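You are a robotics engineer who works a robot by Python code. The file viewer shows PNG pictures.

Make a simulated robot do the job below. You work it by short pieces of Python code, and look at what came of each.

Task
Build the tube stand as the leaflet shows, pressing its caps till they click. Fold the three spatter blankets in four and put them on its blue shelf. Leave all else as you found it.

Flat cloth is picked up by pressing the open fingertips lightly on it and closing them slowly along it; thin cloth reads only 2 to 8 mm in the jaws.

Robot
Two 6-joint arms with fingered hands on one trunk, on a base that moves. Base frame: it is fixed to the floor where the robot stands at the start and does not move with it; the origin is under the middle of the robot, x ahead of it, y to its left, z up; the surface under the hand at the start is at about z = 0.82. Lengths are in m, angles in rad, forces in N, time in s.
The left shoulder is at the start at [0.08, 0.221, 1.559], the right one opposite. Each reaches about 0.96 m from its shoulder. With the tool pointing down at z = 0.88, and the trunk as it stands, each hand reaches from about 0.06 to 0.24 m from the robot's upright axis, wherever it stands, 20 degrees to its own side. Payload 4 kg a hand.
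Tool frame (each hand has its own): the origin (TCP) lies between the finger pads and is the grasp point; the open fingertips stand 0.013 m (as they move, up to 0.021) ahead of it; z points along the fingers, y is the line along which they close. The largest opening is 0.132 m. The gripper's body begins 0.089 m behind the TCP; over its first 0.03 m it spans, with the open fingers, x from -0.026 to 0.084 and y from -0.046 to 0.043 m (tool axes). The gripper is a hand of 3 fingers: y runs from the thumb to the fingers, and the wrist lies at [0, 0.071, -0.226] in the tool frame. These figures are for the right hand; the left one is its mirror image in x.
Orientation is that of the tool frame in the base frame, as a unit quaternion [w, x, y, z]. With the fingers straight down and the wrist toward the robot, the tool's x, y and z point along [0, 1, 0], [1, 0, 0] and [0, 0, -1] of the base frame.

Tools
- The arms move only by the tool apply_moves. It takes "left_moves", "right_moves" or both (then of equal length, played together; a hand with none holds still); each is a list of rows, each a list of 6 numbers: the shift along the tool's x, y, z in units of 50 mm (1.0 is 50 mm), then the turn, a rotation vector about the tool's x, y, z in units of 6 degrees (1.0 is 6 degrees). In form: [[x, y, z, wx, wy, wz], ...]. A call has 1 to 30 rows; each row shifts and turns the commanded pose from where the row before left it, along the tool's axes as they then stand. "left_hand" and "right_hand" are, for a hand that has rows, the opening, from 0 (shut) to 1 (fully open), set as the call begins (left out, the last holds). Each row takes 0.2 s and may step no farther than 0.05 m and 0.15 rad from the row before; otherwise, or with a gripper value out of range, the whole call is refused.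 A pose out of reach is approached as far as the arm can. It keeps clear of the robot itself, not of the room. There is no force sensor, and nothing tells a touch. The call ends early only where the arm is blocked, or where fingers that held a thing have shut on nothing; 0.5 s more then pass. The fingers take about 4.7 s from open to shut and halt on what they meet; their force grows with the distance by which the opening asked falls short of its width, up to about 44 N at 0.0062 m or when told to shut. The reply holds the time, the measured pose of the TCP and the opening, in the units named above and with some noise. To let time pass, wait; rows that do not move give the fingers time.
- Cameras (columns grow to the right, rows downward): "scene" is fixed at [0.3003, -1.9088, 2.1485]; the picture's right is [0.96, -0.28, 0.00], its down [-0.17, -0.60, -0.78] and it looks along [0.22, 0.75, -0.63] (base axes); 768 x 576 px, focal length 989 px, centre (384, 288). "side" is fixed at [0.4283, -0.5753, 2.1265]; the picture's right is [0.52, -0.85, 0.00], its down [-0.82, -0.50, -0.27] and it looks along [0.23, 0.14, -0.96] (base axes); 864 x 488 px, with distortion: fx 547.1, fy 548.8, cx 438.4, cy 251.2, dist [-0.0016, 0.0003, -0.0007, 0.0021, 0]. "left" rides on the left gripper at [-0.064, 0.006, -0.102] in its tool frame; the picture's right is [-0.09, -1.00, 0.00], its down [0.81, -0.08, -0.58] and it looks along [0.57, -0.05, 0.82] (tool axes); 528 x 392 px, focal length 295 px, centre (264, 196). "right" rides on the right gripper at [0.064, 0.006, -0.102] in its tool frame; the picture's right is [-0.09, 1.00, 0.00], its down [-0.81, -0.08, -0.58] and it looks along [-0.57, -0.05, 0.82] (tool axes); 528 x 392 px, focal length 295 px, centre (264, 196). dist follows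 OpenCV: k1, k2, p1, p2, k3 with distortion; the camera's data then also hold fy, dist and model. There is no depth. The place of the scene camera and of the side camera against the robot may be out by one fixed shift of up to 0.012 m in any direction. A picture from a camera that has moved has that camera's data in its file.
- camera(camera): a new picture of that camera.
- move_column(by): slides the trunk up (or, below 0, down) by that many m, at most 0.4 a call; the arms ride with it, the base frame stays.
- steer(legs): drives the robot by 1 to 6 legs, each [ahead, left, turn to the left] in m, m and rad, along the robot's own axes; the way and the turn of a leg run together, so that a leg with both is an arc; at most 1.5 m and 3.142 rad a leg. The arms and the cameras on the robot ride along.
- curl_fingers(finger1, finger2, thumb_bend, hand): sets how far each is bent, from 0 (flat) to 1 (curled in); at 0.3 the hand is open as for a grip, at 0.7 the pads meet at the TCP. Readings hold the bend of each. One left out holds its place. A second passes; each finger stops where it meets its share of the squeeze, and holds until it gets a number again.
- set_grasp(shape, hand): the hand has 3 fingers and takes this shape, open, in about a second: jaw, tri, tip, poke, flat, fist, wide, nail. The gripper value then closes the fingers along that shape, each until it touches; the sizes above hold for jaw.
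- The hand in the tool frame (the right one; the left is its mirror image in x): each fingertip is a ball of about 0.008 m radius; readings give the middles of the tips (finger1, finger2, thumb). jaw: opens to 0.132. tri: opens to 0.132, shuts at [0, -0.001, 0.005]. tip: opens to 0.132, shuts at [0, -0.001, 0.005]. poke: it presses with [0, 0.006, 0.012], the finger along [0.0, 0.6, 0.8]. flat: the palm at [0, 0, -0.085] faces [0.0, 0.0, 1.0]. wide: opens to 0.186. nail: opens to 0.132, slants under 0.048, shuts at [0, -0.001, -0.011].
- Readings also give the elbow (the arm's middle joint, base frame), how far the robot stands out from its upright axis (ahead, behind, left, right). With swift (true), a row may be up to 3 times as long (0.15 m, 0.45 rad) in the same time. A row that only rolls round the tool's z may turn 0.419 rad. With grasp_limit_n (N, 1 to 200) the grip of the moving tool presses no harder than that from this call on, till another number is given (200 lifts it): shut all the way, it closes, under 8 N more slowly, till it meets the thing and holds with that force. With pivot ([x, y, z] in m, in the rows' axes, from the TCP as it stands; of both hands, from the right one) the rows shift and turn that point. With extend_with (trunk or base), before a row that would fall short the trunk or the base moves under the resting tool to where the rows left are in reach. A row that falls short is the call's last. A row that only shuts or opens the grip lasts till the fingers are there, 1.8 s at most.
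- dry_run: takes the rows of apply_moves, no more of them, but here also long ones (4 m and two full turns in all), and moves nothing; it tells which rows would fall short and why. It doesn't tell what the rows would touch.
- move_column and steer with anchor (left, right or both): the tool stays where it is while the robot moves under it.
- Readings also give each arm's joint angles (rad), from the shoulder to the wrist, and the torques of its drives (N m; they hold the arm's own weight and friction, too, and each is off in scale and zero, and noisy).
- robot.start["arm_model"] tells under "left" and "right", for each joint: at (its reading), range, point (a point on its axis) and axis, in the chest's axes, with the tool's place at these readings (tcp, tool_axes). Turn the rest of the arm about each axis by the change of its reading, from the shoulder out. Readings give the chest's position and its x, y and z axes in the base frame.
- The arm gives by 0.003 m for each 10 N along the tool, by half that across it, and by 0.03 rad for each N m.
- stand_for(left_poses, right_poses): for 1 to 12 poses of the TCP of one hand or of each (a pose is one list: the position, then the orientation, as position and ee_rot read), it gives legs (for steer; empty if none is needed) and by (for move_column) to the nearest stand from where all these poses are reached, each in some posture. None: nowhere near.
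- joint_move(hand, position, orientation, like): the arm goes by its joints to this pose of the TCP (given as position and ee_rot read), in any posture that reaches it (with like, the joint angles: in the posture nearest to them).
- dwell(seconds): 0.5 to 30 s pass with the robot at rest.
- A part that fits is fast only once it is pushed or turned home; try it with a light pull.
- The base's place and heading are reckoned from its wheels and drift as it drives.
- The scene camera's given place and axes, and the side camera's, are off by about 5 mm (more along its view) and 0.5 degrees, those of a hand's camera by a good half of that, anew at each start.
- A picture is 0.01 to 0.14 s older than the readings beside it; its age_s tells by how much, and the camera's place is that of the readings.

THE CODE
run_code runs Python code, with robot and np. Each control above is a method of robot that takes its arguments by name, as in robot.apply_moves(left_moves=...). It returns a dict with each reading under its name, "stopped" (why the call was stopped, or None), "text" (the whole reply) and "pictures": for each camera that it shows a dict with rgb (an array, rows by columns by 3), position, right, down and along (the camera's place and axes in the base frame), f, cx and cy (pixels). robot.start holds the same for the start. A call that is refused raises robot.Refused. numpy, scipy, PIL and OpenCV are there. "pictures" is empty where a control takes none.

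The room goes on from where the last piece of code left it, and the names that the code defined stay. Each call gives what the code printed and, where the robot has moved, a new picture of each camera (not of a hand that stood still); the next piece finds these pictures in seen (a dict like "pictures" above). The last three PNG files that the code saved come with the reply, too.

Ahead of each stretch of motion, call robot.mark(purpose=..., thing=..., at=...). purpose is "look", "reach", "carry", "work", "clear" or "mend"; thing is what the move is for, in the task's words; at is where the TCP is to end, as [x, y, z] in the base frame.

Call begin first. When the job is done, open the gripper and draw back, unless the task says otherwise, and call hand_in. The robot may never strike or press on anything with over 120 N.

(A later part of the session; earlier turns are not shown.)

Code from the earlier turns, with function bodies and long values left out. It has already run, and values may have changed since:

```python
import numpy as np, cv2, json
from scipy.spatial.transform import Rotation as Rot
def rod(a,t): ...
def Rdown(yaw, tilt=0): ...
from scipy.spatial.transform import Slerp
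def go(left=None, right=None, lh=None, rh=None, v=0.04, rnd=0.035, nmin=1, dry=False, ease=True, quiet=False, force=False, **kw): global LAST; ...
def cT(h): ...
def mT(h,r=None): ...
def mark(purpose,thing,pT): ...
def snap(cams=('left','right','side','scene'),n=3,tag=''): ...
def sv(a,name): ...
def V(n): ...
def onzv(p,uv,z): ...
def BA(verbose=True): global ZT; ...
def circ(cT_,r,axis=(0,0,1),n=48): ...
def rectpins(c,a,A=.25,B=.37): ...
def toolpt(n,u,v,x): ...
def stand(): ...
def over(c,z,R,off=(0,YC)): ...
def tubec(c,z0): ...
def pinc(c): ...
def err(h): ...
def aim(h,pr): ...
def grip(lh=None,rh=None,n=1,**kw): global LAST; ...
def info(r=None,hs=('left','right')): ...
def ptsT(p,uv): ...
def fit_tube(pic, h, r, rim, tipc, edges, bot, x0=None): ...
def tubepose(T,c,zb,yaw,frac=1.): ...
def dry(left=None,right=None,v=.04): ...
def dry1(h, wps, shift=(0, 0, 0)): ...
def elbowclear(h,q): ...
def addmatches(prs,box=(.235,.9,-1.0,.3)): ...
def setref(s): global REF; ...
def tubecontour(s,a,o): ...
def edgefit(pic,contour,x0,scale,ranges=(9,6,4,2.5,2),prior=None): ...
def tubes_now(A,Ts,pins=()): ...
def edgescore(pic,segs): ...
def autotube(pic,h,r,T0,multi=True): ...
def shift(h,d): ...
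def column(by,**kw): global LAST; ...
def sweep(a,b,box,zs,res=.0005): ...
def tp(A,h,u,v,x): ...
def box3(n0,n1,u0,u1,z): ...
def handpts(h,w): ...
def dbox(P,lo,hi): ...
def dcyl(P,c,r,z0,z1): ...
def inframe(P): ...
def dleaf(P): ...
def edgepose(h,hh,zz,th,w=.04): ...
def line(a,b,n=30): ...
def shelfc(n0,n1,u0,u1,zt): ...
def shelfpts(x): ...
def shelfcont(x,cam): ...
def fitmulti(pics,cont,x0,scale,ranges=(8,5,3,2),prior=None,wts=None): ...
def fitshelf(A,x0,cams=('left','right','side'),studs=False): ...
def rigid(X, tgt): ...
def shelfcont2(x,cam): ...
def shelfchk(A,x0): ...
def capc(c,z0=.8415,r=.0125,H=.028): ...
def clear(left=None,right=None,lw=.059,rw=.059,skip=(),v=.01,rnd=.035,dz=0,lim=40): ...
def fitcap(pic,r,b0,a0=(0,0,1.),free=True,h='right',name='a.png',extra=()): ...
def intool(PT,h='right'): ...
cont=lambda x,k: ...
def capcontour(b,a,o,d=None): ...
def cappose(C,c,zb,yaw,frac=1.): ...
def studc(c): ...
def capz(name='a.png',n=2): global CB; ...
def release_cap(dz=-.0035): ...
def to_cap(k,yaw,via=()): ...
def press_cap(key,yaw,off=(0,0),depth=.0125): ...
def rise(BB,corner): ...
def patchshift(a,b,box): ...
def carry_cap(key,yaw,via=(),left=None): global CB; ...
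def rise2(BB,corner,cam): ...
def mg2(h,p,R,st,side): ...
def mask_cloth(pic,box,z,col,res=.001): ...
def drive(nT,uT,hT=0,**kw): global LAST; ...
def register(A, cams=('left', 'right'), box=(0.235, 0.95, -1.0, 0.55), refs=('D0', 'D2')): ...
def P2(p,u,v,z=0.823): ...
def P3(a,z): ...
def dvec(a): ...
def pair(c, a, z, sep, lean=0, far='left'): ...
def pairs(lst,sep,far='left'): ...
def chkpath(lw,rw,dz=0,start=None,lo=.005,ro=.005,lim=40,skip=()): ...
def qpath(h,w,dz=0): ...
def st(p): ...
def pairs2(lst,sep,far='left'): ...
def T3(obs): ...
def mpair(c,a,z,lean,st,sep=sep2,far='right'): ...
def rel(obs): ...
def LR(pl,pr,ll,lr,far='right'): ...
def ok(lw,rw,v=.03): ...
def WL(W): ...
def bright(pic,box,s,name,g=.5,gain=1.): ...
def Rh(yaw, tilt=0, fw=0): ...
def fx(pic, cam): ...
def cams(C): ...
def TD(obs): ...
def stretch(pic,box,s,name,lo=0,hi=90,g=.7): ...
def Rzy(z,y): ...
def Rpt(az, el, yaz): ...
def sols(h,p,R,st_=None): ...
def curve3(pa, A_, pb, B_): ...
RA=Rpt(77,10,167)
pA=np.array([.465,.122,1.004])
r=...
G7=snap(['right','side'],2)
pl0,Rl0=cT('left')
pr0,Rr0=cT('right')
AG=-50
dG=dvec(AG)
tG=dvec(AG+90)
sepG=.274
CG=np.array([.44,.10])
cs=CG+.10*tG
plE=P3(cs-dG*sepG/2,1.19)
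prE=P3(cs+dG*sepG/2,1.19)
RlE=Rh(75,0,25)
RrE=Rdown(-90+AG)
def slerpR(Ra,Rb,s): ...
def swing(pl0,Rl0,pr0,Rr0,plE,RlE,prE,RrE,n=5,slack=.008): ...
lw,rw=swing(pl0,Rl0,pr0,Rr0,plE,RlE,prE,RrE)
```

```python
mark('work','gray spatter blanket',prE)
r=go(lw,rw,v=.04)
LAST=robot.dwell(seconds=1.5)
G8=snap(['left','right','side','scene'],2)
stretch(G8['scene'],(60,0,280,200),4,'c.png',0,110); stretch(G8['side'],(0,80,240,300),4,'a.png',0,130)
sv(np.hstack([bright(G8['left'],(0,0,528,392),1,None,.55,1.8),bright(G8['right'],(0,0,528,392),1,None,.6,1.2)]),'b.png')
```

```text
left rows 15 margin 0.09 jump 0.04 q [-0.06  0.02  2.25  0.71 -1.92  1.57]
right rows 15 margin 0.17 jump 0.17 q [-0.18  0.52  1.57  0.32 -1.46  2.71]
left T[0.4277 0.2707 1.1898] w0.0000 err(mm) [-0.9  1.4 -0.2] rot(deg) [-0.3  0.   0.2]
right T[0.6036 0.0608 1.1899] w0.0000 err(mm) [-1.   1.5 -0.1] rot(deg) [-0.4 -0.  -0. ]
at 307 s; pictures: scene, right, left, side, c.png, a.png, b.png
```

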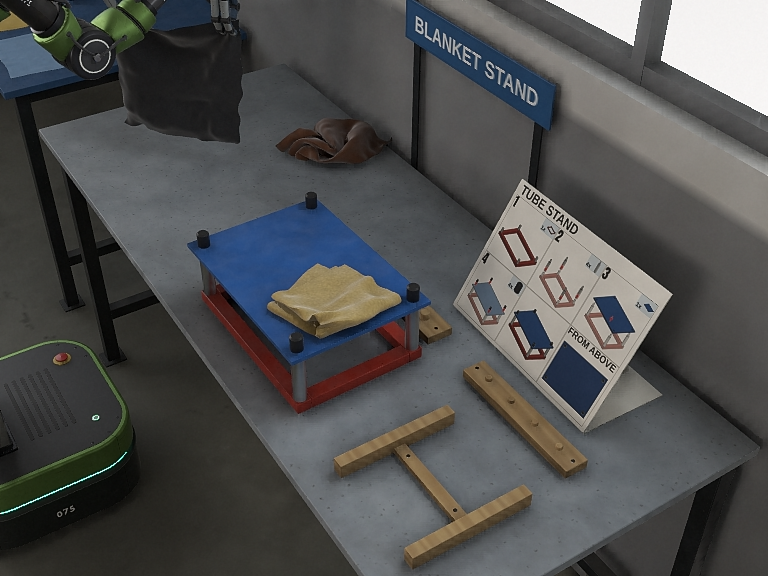

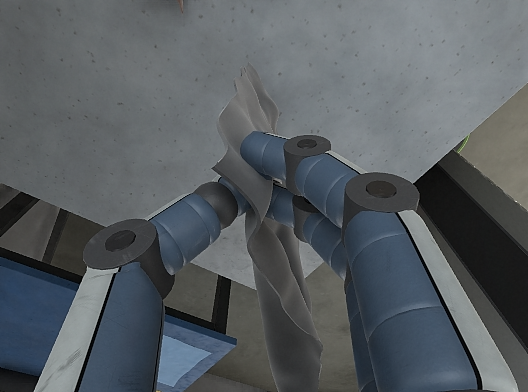

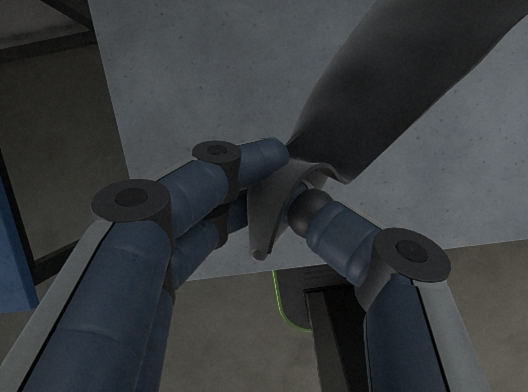

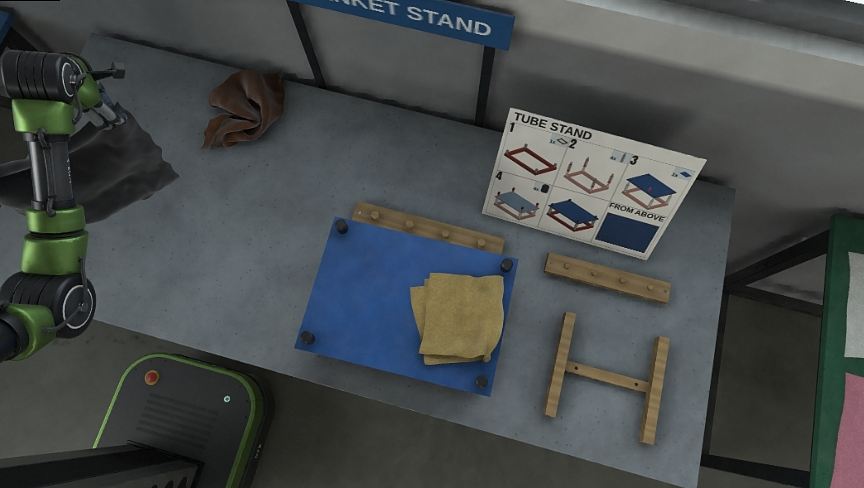

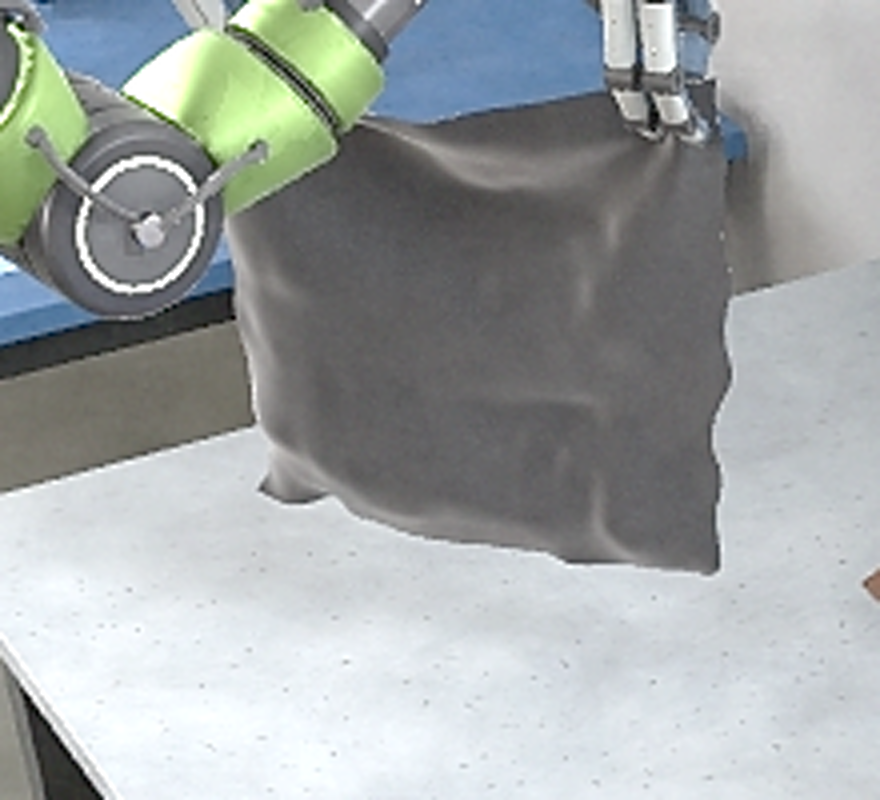

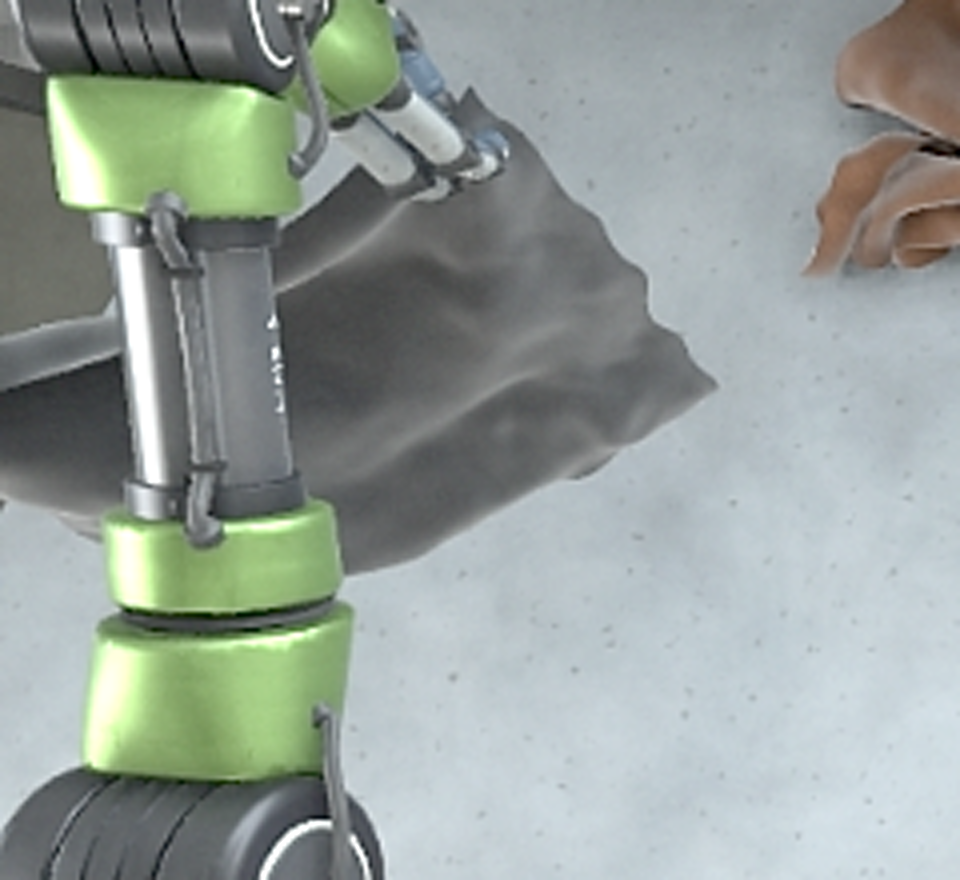

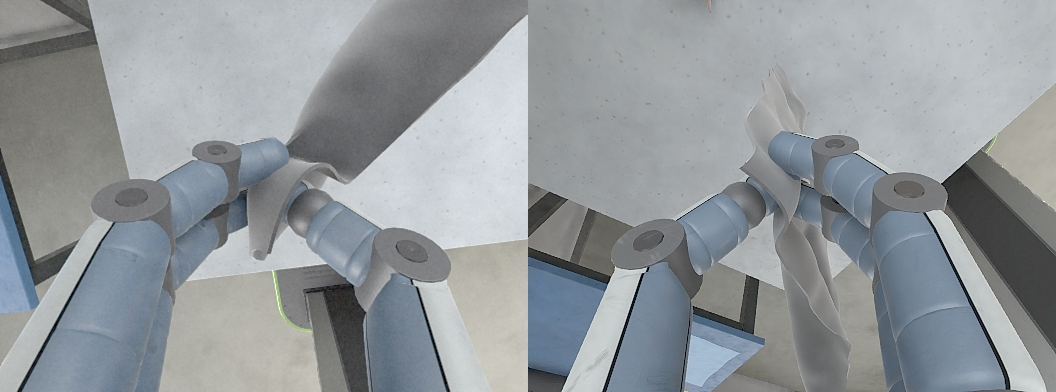

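```python
L,Rr,S,Sc=cams(G8)
def sd(p): q=np.array(p)[:2]-CG; return 't %.3f d %.3f'%(q@tG,q@dG)
BR,e=T3([(S,179.5,176.3),(Sc,239.5,143)]); print('BR',BR,e,sd(BR))
TR,e=T3([(S,117.5,102),(Sc,238.7,20)]); print('TR',TR,e,sd(TR),np.linalg.norm(TR-BR))
for z in(.87,.89,.91): p=P2(Sc,125,122.5,z); print('BL',p,sd(p),np.linalg.norm(p-BR),np.linalg.norm(p-mT('left')[0]))
print('hands',sd(mT('left')[0]),sd(mT('right')[0]))
for px in[(145,200),(105,218),(88,224)]: print(P2(S,*px,.885),sd(P2(S,*px,.885)))
```

```text
BR [0.6097 0.0802 0.8856] [1.3 1.3] t 0.117 d 0.124
TR [0.6245 0.0505 1.2153] [0.4 0.4] t 0.110 d 0.157 0.3313656892317006
BL [0.4108 0.3562 0.87  ] t 0.142 d -0.215 0.34055920190181327 0.3315081042910759
BL [0.4008 0.3203 0.89  ] t 0.112 d -0.194 0.3182869460094146 0.3050807260512102
BL [0.3908 0.2844 0.91  ] t 0.081 d -0.173 0.3003501456633574 0.28253937000921536
hands t 0.100 d -0.139 t 0.100 d 0.135
[0.5308 0.1364 0.885 ] t 0.093 d 0.030
[0.462  0.2103 0.885 ] t 0.088 d -0.070
[0.437  0.2432 0.885 ] t 0.090 d -0.112
at 307 s; pictures: none, as the robot has not moved
```

```python
def gp(t_,z,Rl,Rr,dd=0,sep=None):
    c=CG+t_*tG+dd*dG; sep=sep or sepG
    return (P3(c-dG*sep/2,z),Rl),(P3(c+dG*sep/2,z),Rr)
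Rr_=Rdown(-90+AG)
W=[gp(.135,1.135,Rh(72,0,24),Rr_),gp(.10,1.108,Rh(70,2,22),Rr_,.003),gp(.045,1.078,Rh(66,5,19),Rr_,.008),gp(-.04,1.02,Rh(58,10,12),Rr_,.014),gp(-.09,.978,Rh(52,12,6),Rr_,.016)]
lw,rw=WL(W); clear(lw,rw,.005,.005); qpath('left',lw); qpath('right',rw)
if ok(lw,rw,v=.025):
    r=go(lw,rw,v=.025)
    G9=snap(['left','right','side','scene'],3)
    stretch(G9['scene'],(60,40,280,240),4,'c.png',0,110); stretch(G9['side'],(0,110,240,330),4,'a.png',0,130)
    sv(np.hstack([bright(G9['left'],(0,0,528,392),1,None,.55,1.8),bright(G9['right'],(0,0,528,392),1,None,.6,1.2)]),'b.png')
```

```text
left margin 0.1 jump 0.03 elbow 0.185 {}
right margin 0.3 jump 0.04 elbow 0.232 {}
hand-hand 147
   left [0.455 0.292 1.135] [ 0.    0.03  2.06  0.69 -1.86  1.38] m 0.15 ec 0.23
   left [0.43  0.267 1.108] [-0.09 -0.04  2.07  0.62 -1.8   1.39] m 0.20 ec 0.21
   left [0.392 0.228 1.078] [-0.26 -0.11  2.07  0.53 -1.74  1.45] m 0.27 ec 0.19
   left [0.33  0.169 1.02 ] [-0.53 -0.16  1.96  0.42 -1.65  1.55] m 0.36 ec 0.19
   left [0.293 0.135 0.978] [-0.67 -0.14  1.83  0.43 -1.61  1.57] m 0.39 ec 0.19
   right [0.631 0.082 1.135] [-0.21  0.55  1.34  0.31 -1.27  2.67] m 0.33 ec 0.38
   right [0.607 0.057 1.108] [-0.17  0.45  1.43  0.33 -1.26  2.63] m 0.37 ec 0.35
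   right [0.568 0.018 1.078] [-0.11  0.32  1.55  0.37 -1.27  2.57] m 0.43 ec 0.32
   right [ 0.506 -0.041  1.02 ] [ 0.01  0.12  1.64  0.45 -1.22  2.41] m 0.59 ec 0.26
   right [ 0.469 -0.075  0.978] [ 0.1   0.02  1.63  0.51 -1.17  2.28] m 0.72 ec 0.23
dry: OK 15
left rows 15 margin 0.1 jump 0.07 q [-0.67 -0.14  1.83  0.43 -1.61  1.57]
right rows 15 margin 0.3 jump 0.08 q [ 0.1   0.02  1.63  0.51 -1.17  2.28]
left T[0.2925 0.1351 0.9786] w0.0000 err(mm) [-0.8  0.3  0.6] rot(deg) [-0.2 -0.  -0.1]
right T[ 0.4682 -0.0751  0.9781] w0.0000 err(mm) [-1.2 -0.1  0.1] rot(deg) [-0.3 -0.1 -0. ]
at 311 s; pictures: scene, right, left, side, c.png, a.png, b.png
```

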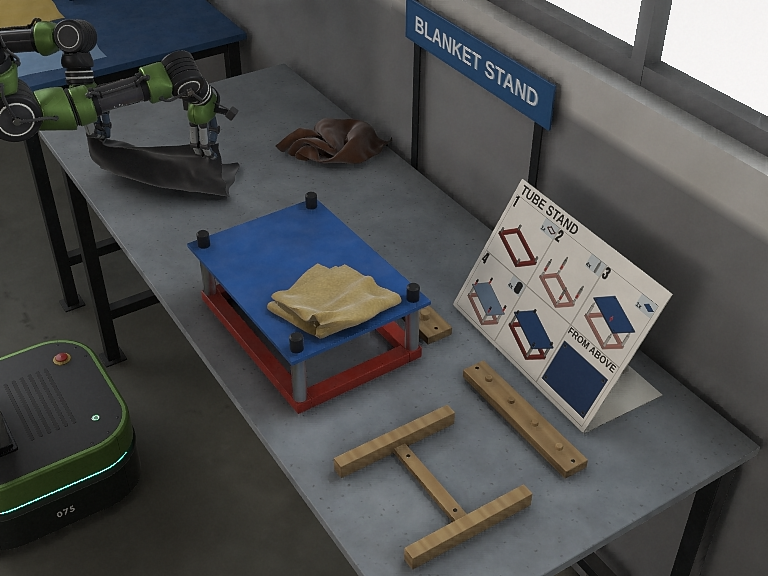

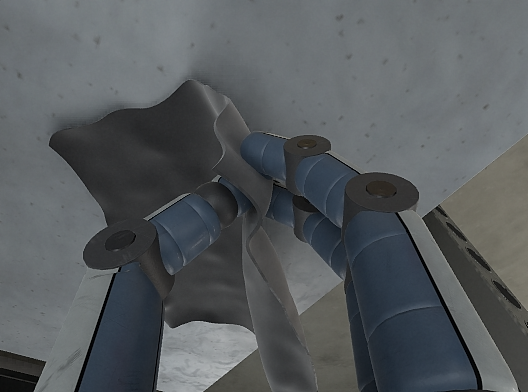

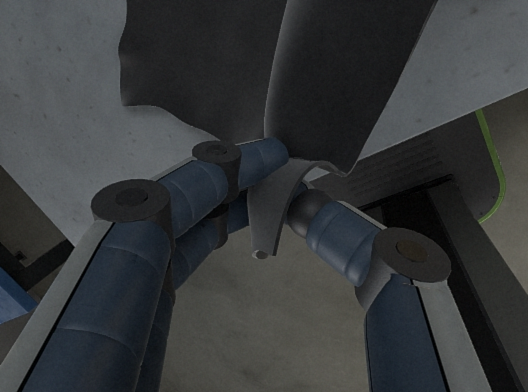

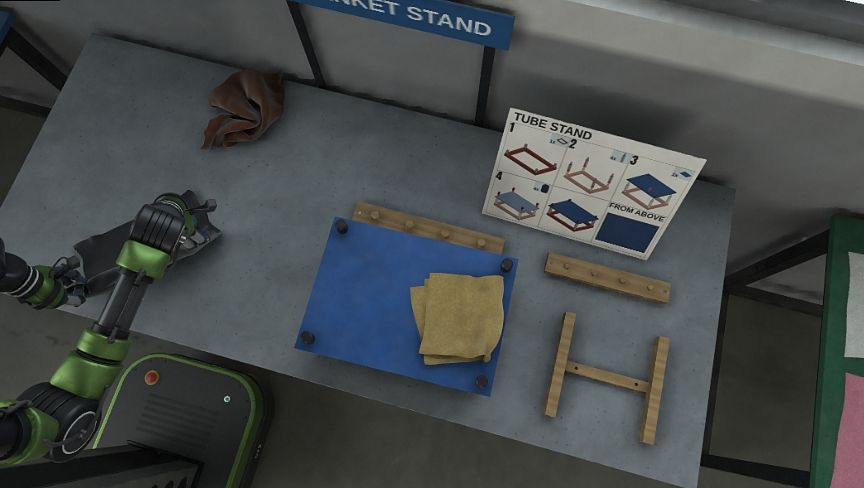

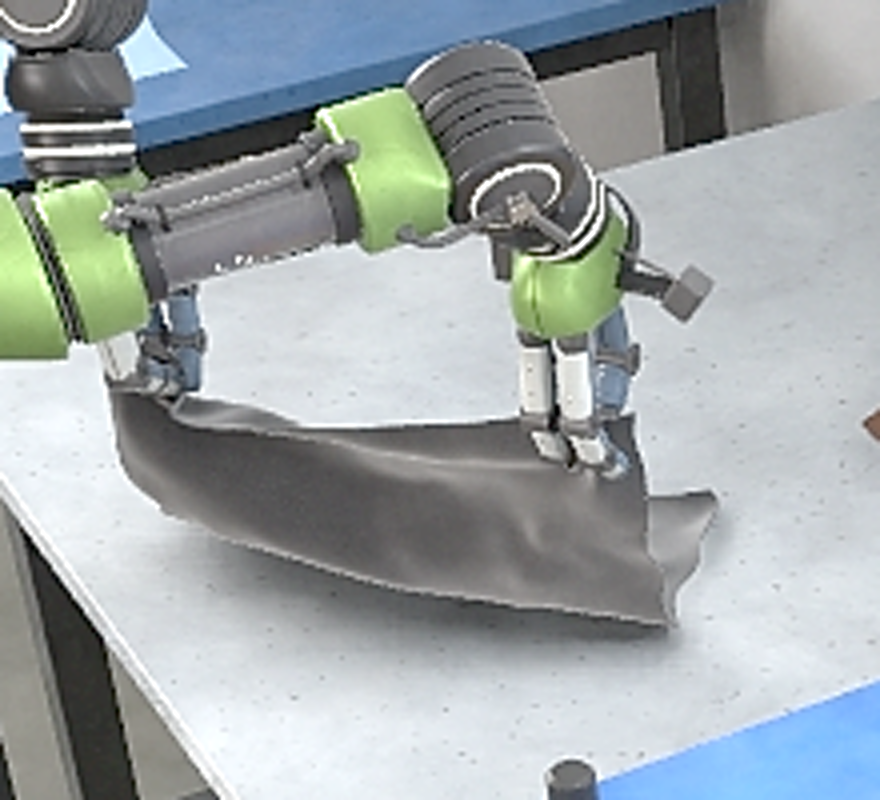

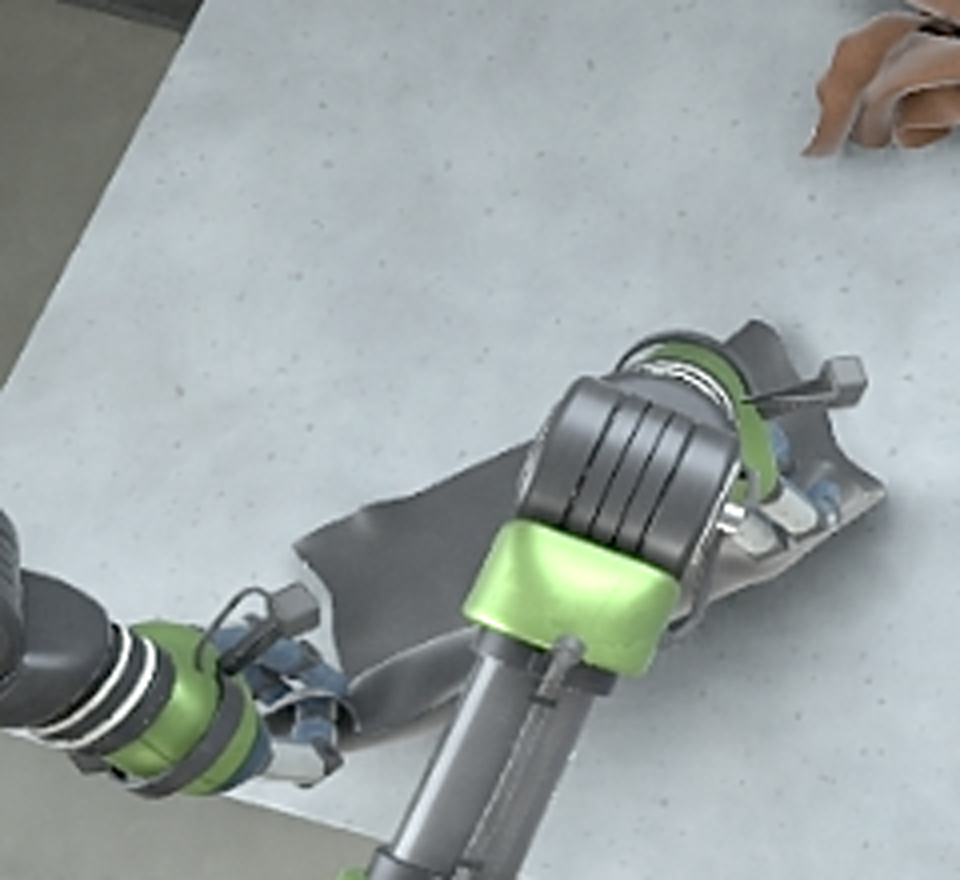

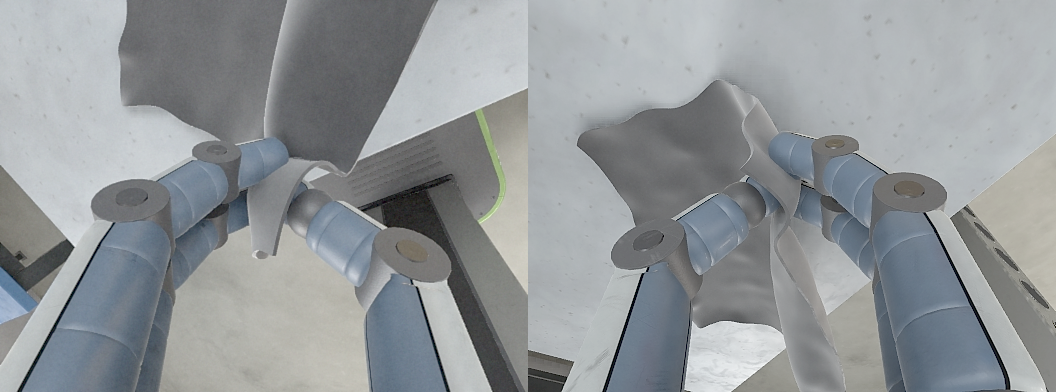

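```python
L,Rr,S,Sc=cams(G9)
BL,e=T3([(S,73.5,246.7),(L,122,105),(Rr,170,328)]); print('BL',BL,e,sd(BL))
BR,e=T3([(S,190,190.5),(Rr,50,139),(Sc,239,163.3)]); print('BR',BR,e,sd(BR),np.linalg.norm(BL-BR))
TR,e=T3([(Sc,60+634/4,40+413/4),(Rr,213,169)]); print('TR',TR,e,sd(TR),'rel',TR-mT('right')[0])
print('hands',sd(mT('left')[0]),sd(mT('right')[0]))
stretch(G9['left'],(180,100,400,300),4,'a.png',0,90); stretch(G9['right'],(150,60,370,300),4,'b.png',0,130)
```

```text
BL [0.3817 0.2941 0.8291] [0.8 0.4 0.4] t 0.080 d -0.186
BR [0.5964 0.0673 0.8374] [0.9 1.3 0.3] t 0.099 d 0.126 0.31241514047817853
TR [ 0.4905 -0.0835  1.0026] [0.8 0.8] t -0.079 d 0.173 rel [ 0.0223 -0.0084  0.0245]
hands t -0.090 d -0.122 t -0.091 d 0.152
at 311 s; pictures: a.png, b.png
```

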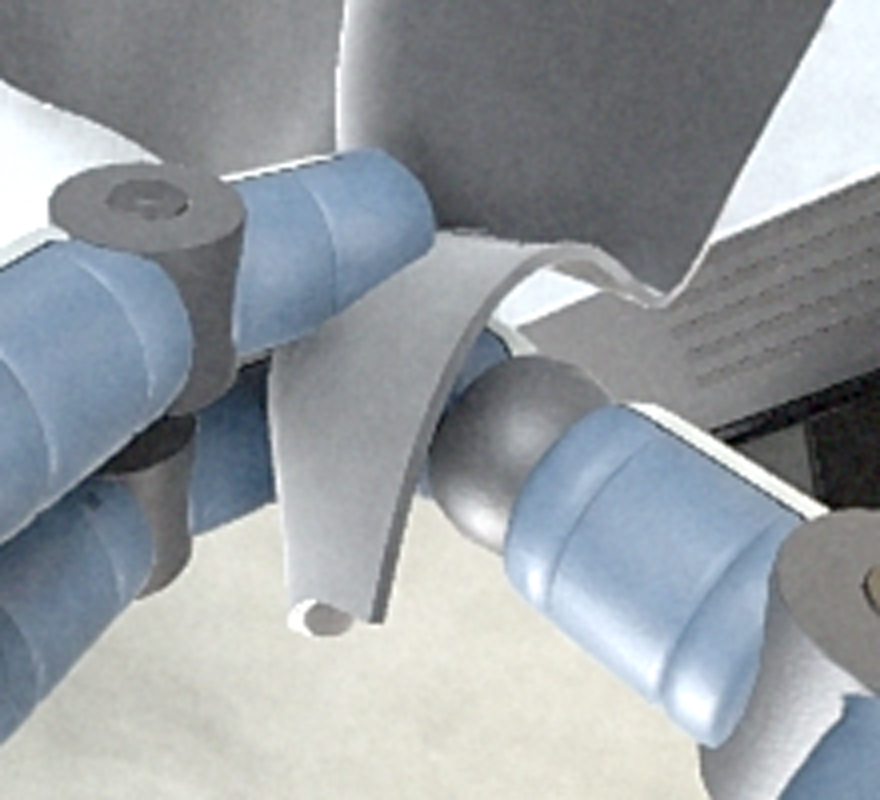

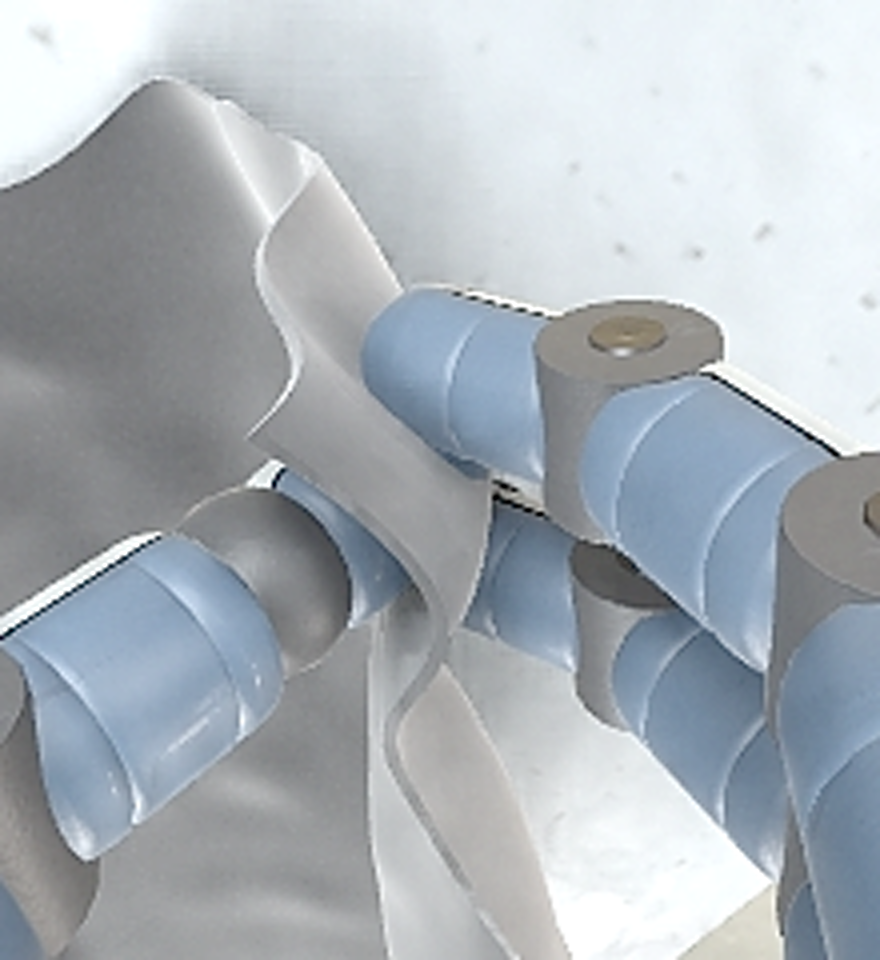

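```python
def gq(tl,dl,zl,Rl,tr,dr,zr,Rr): return (P3(CG+tl*tG+dl*dG,zl),Rl),(P3(CG+tr*tG+dr*dG,zr),Rr)
W=[gq(-.035,-.136,.955,Rdown(50,4),-.03,.138,.955,Rdown(-139,3)),gq(.015,-.152,.908,Rdown(48,-8),.026,.122,.908,Rdown(-138,10)),gq(.045,-.162,.868,Rdown(46,-16),.062,.112,.87,Rdown(-137,16)),gq(.053,-.164,.85,Rdown(45,-20),.072,.110,.853,Rdown(-137,18))]
lw,rw=WL(W); clear(lw,rw,.03,.03); qpath('left',lw); qpath('right',rw)
if ok(lw,rw,v=.025):
    r=go(lw,rw,v=.025)
    G10=snap(['left','right','side','scene'],3)
    stretch(G10['scene'],(60,60,280,240),4,'c.png',0,110); stretch(G10['side'],(0,130,240,330),4,'a.png',0,130)
    sv(np.hstack([bright(G10['left'],(0,0,528,392),1,None,.55,1.8),bright(G10['right'],(0,0,528,392),1,None,.6,1.2)]),'b.png')
```

```text
left margin 0.12 jump 0.15 elbow 0.190 {'table': (7.9, 0.96, 9.0)}
right margin -9 jump 9 elbow 0.234 {'table': (12.6, 0.96, 0.0)}
hand-hand 143
   left [0.326 0.182 0.955] [-0.37 -0.04  1.65  0.61 -1.8   1.31] m 0.21 ec 0.20
   left [0.354 0.226 0.908] [-0.14  0.1   1.29  0.69 -1.88  1.01] m 0.13 ec 0.25
   left [0.37  0.253 0.868] [-0.03  0.3   0.85  0.68 -1.87  0.77] m 0.14 ec 0.32
   left [0.375 0.26  0.85 ] [ 0.    0.48  0.46  0.66 -1.78  0.61] m 0.23 ec 0.37
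   right [ 0.506 -0.025  0.955] [-0.04  0.15  1.42  0.43 -1.07  2.38] m 0.63 ec 0.27
   right [0.538 0.023 0.908] [-0.17  0.38  0.98  0.33 -0.93  2.46] m 0.55 ec 0.33
  none [0.5595 0.0541 0.87  ]
  none [0.5659 0.062  0.853 ]
dry: right hand would fall short: row 10, 11 (row 10: the arm is stretched; short by 0.016 m and 0.035 rad; the last pose is in reach with the trunk moved by -0.15 m; with extend_with the robot looks for a place from which the rows are in reach)
left fingertips at the last pose, as now bent (base frame): [[0.296, 0.347, 0.846], [0.277, 0.361, 0.844], [0.284, 0.351, 0.849]]
right fingertips at the last pose, as now bent (base frame): [[0.534, 0.21, 0.849], [0.513, 0.221, 0.85], [0.527, 0.221, 0.849]] 11
at 311 s; pictures: scene, side
```

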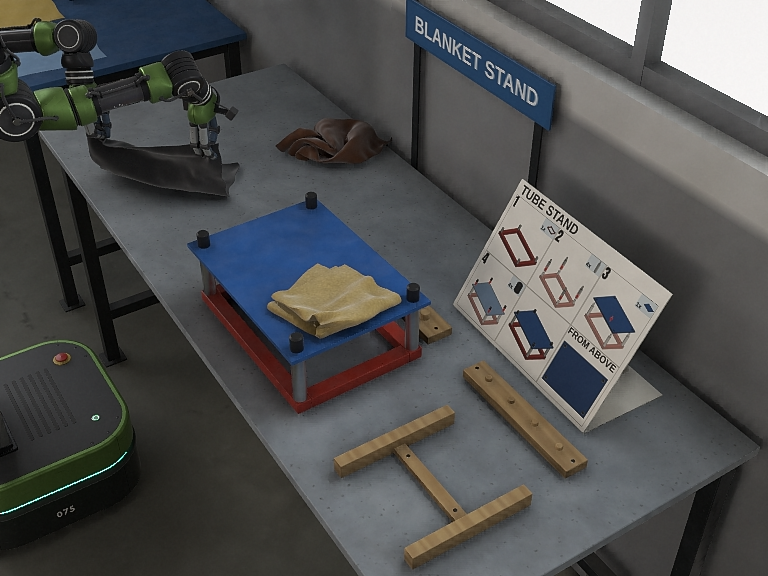

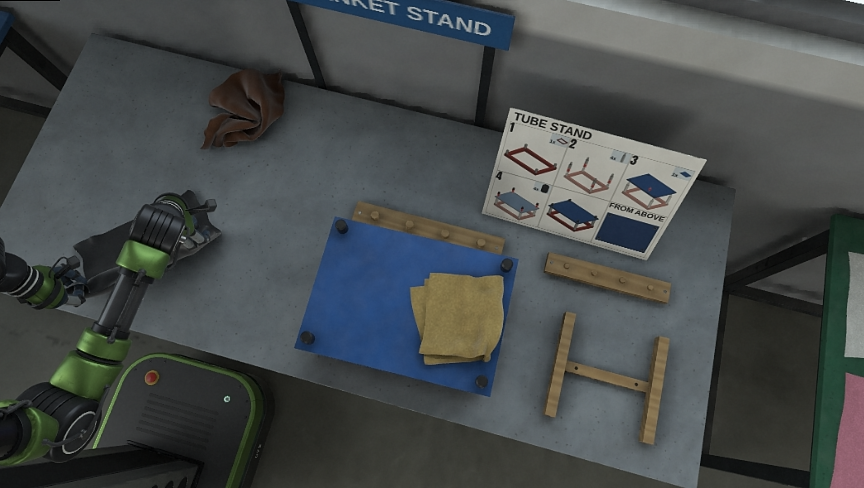

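```python
W1=[gq(-.025,-.139,.965,Rdown(55,8),-.02,.135,.965,Rdown(-139,2))]
W2=[gq(.02,-.153,.90,Rdown(54,-2),.031,.121,.90,Rdown(-138,8)),gq(.045,-.162,.866,Rdown(53,-10),.062,.112,.868,Rdown(-137,12)),gq(.053,-.164,.848,Rdown(52,-14),.072,.110,.852,Rdown(-137,14))]
dz=-.045
st1={'left':(W1[0][0][0]+[0,0,dz],W1[0][0][1]),'right':(W1[0][1][0]+[0,0,dz],W1[0][1][1])}
lw,rw=WL(W2); qpath('left',lw,dz); qpath('right',rw,dz)
if ok(*WL(W1),v=.025):
    r=go(*WL(W1),v=.025); r=column(dz)
    if ok(lw,rw,v=.022):
        r=go(lw,rw,v=.022)
    G10=snap(['left','right','side','scene'],3)
    stretch(G10['scene'],(60,60,280,240),4,'c.png',0,110); stretch(G10['side'],(0,130,240,330),4,'a.png',0,130)
    sv(np.hstack([bright(G10['left'],(0,0,528,392),1,None,.55,1.8),bright(G10['right'],(0,0,528,392),1,None,.6,1.2)]),'b.png')
```

```text
left [0.357 0.23  0.9  ] [-0.17  0.03  1.52  0.67 -1.87  1.19] m 0.14 ec 0.23
   left [0.37  0.253 0.866] [-0.04  0.14  1.25  0.72 -1.9   1.01] m 0.11 ec 0.26
   left [0.375 0.26  0.848] [-0.    0.21  1.07  0.73 -1.9   0.91] m 0.11 ec 0.29
   right [0.542 0.027 0.9  ] [-0.17  0.33  1.15  0.33 -1.02  2.49] m 0.51 ec 0.32
   right [0.559 0.054 0.868] [-0.23  0.5   0.79  0.3  -0.89  2.49] m 0.51 ec 0.36
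   right [0.566 0.062 0.852] [-0.25  0.63  0.52  0.3  -0.77  2.48] m 0.49 ec 0.39
dry: OK 4
left rows 4 margin 0.24 jump 0.1 q [-0.38 -0.06  1.71  0.55 -1.76  1.4 ]
right rows 4 margin 0.61 jump 0.07 q [-0.06  0.16  1.44  0.43 -1.08  2.4 ]
left T[0.3317 0.1905 0.9651] w0.0000 err(mm) [0.2 0.1 0.1] rot(deg) [-0.2 -0.2  0.1]
right T[ 0.5105 -0.0157  0.9652] w0.0000 err(mm) [-0.9  0.6  0.2] rot(deg) [-0.2 -0.   0. ]
left T[0.3311 0.191  0.9201] w0.0000 err(mm) [-0.4  0.6  0.2] rot(deg) [-0.1 -0.2  0.1]
right T[ 0.5101 -0.0153  0.9205] w0.0000 err(mm) [-1.3  1.   0.6] rot(deg) [-0.1 -0.1  0. ]
chest 1.5408
dry: OK 7
left rows 7 margin 0.11 jump 0.14 q [-0.    0.21  1.07  0.73 -1.9   0.91]
right rows 7 margin 0.49 jump 0.19 q [-0.25  0.63  0.52  0.3  -0.77  2.48]
left T[0.3744 0.2605 0.8479] w0.0000 err(mm) [-0.8  0.8 -0.1] rot(deg) [-0.1 -0.1  0.2]
right T[0.5658 0.0628 0.8517] w0.0000 err(mm) [-0.1  0.8 -0.3] rot(deg) [-0.4 -0.2 -0.2]
at 316 s; pictures: scene, right, left, side, c.png, a.png, b.png
```

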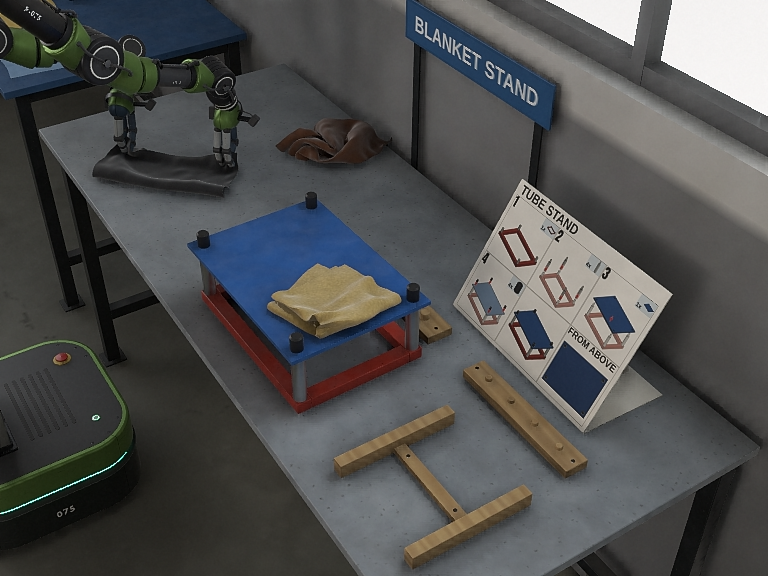

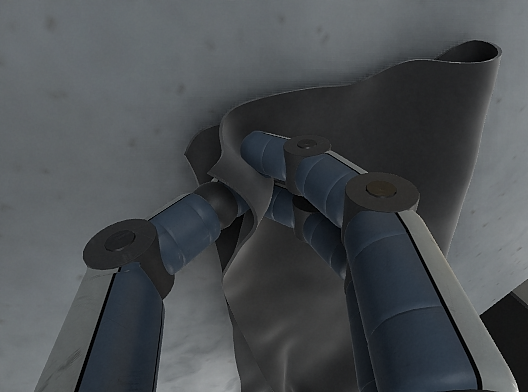

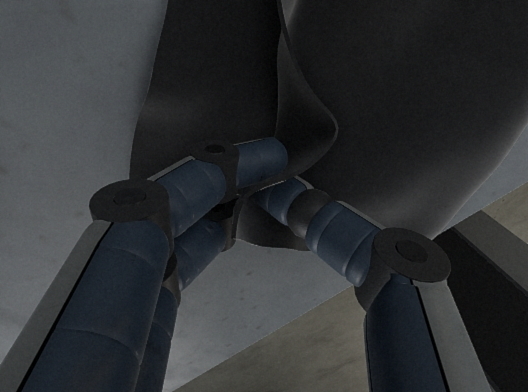

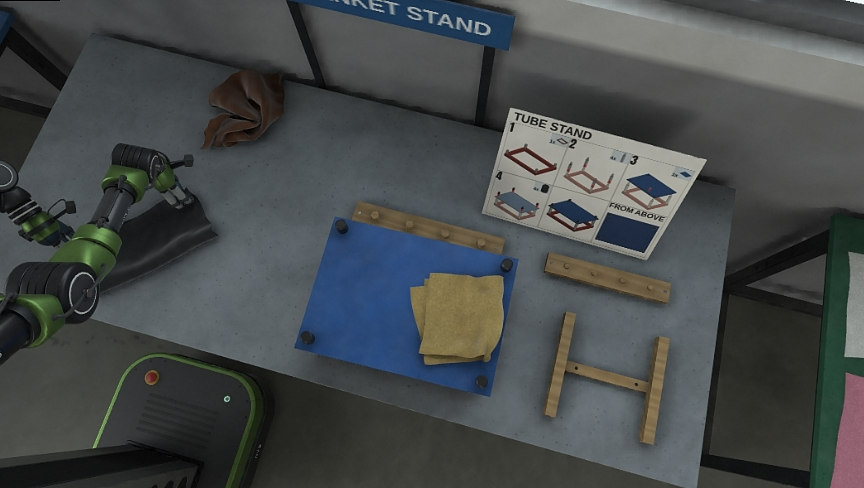

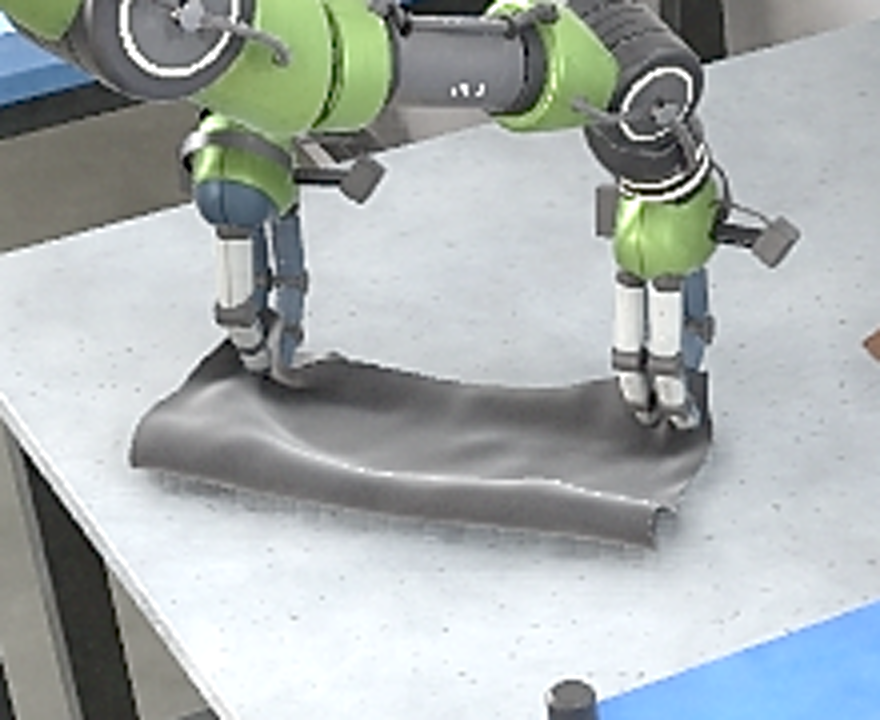

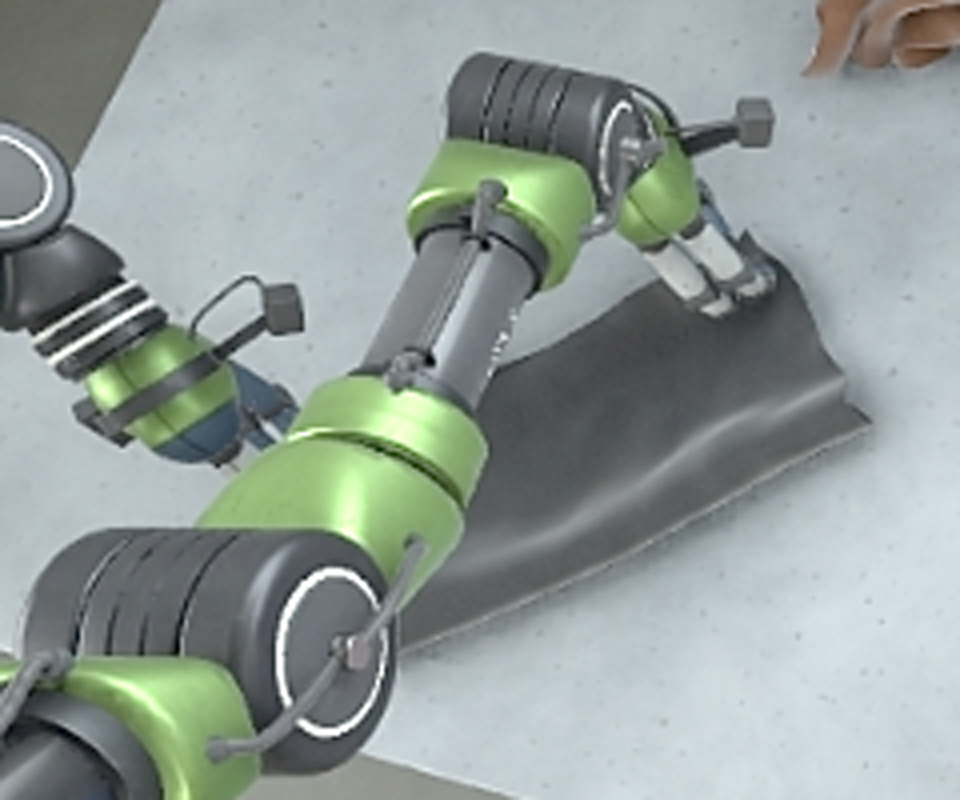

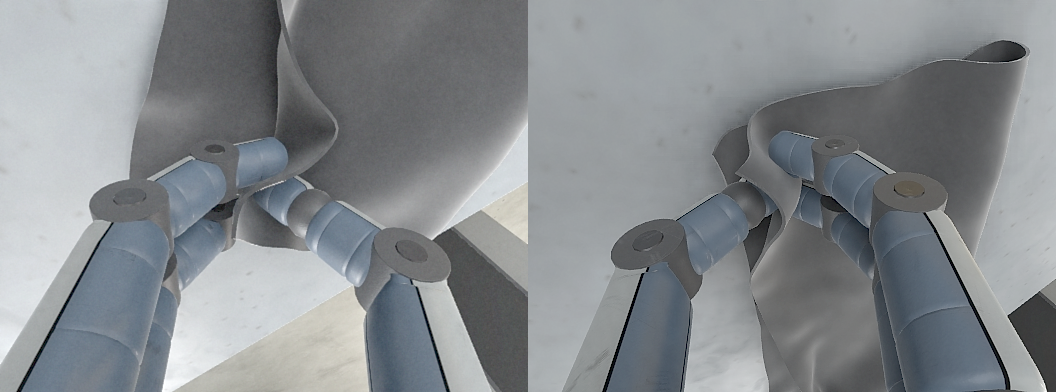

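```python
L,Rr,S,Sc=cams(G10)
for px in[(132,170),(145,90),(162,10)]: print('lower edge',sd(P2(L,*px,.826)))
print('BR',sd(P2(Rr,185,154,.835)))
W0=[gq(.060,-.164,.848,Rdown(52,-14),.073,.110,.852,Rdown(-137,14))]
W=[gq(.075,-.168,.856,Rdown(54,-12),.085,.111,.86,Rdown(-137,12)),gq(.10,-.172,.872,Rdown(58,-8),.10,.112,.878,Rdown(-136,8)),gq(.105,-.17,.93,Rdown(75,0),.085,.112,.935,Rdown(-125,0))]
lw,rw=WL(W0+W); clear(lw,rw,.03,.03); qpath('right',rw)
if ok(lw,rw,v=.025):
    go(*WL(W0),v=.02,quiet=True)
    mark('clear','gray spatter blanket',lw[-1][0])
    grip(.17,.17)
    r=go(*WL(W),lh=.35,rh=.35,v=.025)
    G11=snap(['left','right','side','scene'],3)
    stretch(G11['scene'],(60,60,280,240),4,'c.png',0,110); stretch(G11['side'],(0,130,240,330),4,'a.png',0,130)
    sv(np.hstack([bright(G11['left'],(0,0,528,392),1,None,.55,1.8),bright(G11['right'],(0,0,528,392),1,None,.6,1.2)]),'b.png')
```

```text
lower edge t 0.102 d -0.179
lower edge t 0.100 d -0.144
lower edge t 0.097 d -0.118
BR t 0.100 d 0.119
left margin 0.11 jump 0.05 elbow 0.247 {'table': (8.1, 0.0, 9.0)}
right margin 0.5 jump 0.07 elbow 0.335 {'table': (13.1, 0.0, 0.0)}
hand-hand 149
   right [0.567 0.063 0.852] [-0.25  0.62  0.54  0.3  -0.78  2.48] m 0.50 ec 0.39
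   right [0.576 0.07  0.86 ] [-0.25  0.62  0.56  0.32 -0.77  2.47] m 0.53 ec 0.39
   right [0.589 0.078 0.878] [-0.24  0.58  0.69  0.37 -0.81  2.44] m 0.56 ec 0.38
   right [0.577 0.069 0.935] [-0.18  0.39  1.14  0.54 -1.06  2.23] m 0.78 ec 0.34
dry: OK 8
left T[0.3801 0.2649 0.8476] w0.0220 err(mm) [-0.4  0.7 -0.4] rot(deg) [ 0.  -0.1  0.2]
right T[0.5665 0.0636 0.8521] w0.0211 err(mm) [-0.1  0.9  0.1] rot(deg) [-0.3 -0.2 -0.1]
left rows 8 margin 0.11 jump 0.09 q [ 0.02  0.08  1.56  0.69 -1.81  1.39]
right rows 8 margin 0.52 jump 0.12 q [-0.18  0.39  1.14  0.54 -1.06  2.23]
left T[0.4109 0.2988 0.9297] w0.0449 err(mm) [-0.3  1.1 -0.3] rot(deg) [-0.3  0.1 -0. ]
right T[0.5764 0.0698 0.9353] w0.0449 err(mm) [-0.7  1.   0.3] rot(deg) [-0.3 -0.  -0.2]
at 320 s; pictures: scene, right, left, side, c.png, a.png, b.png
```

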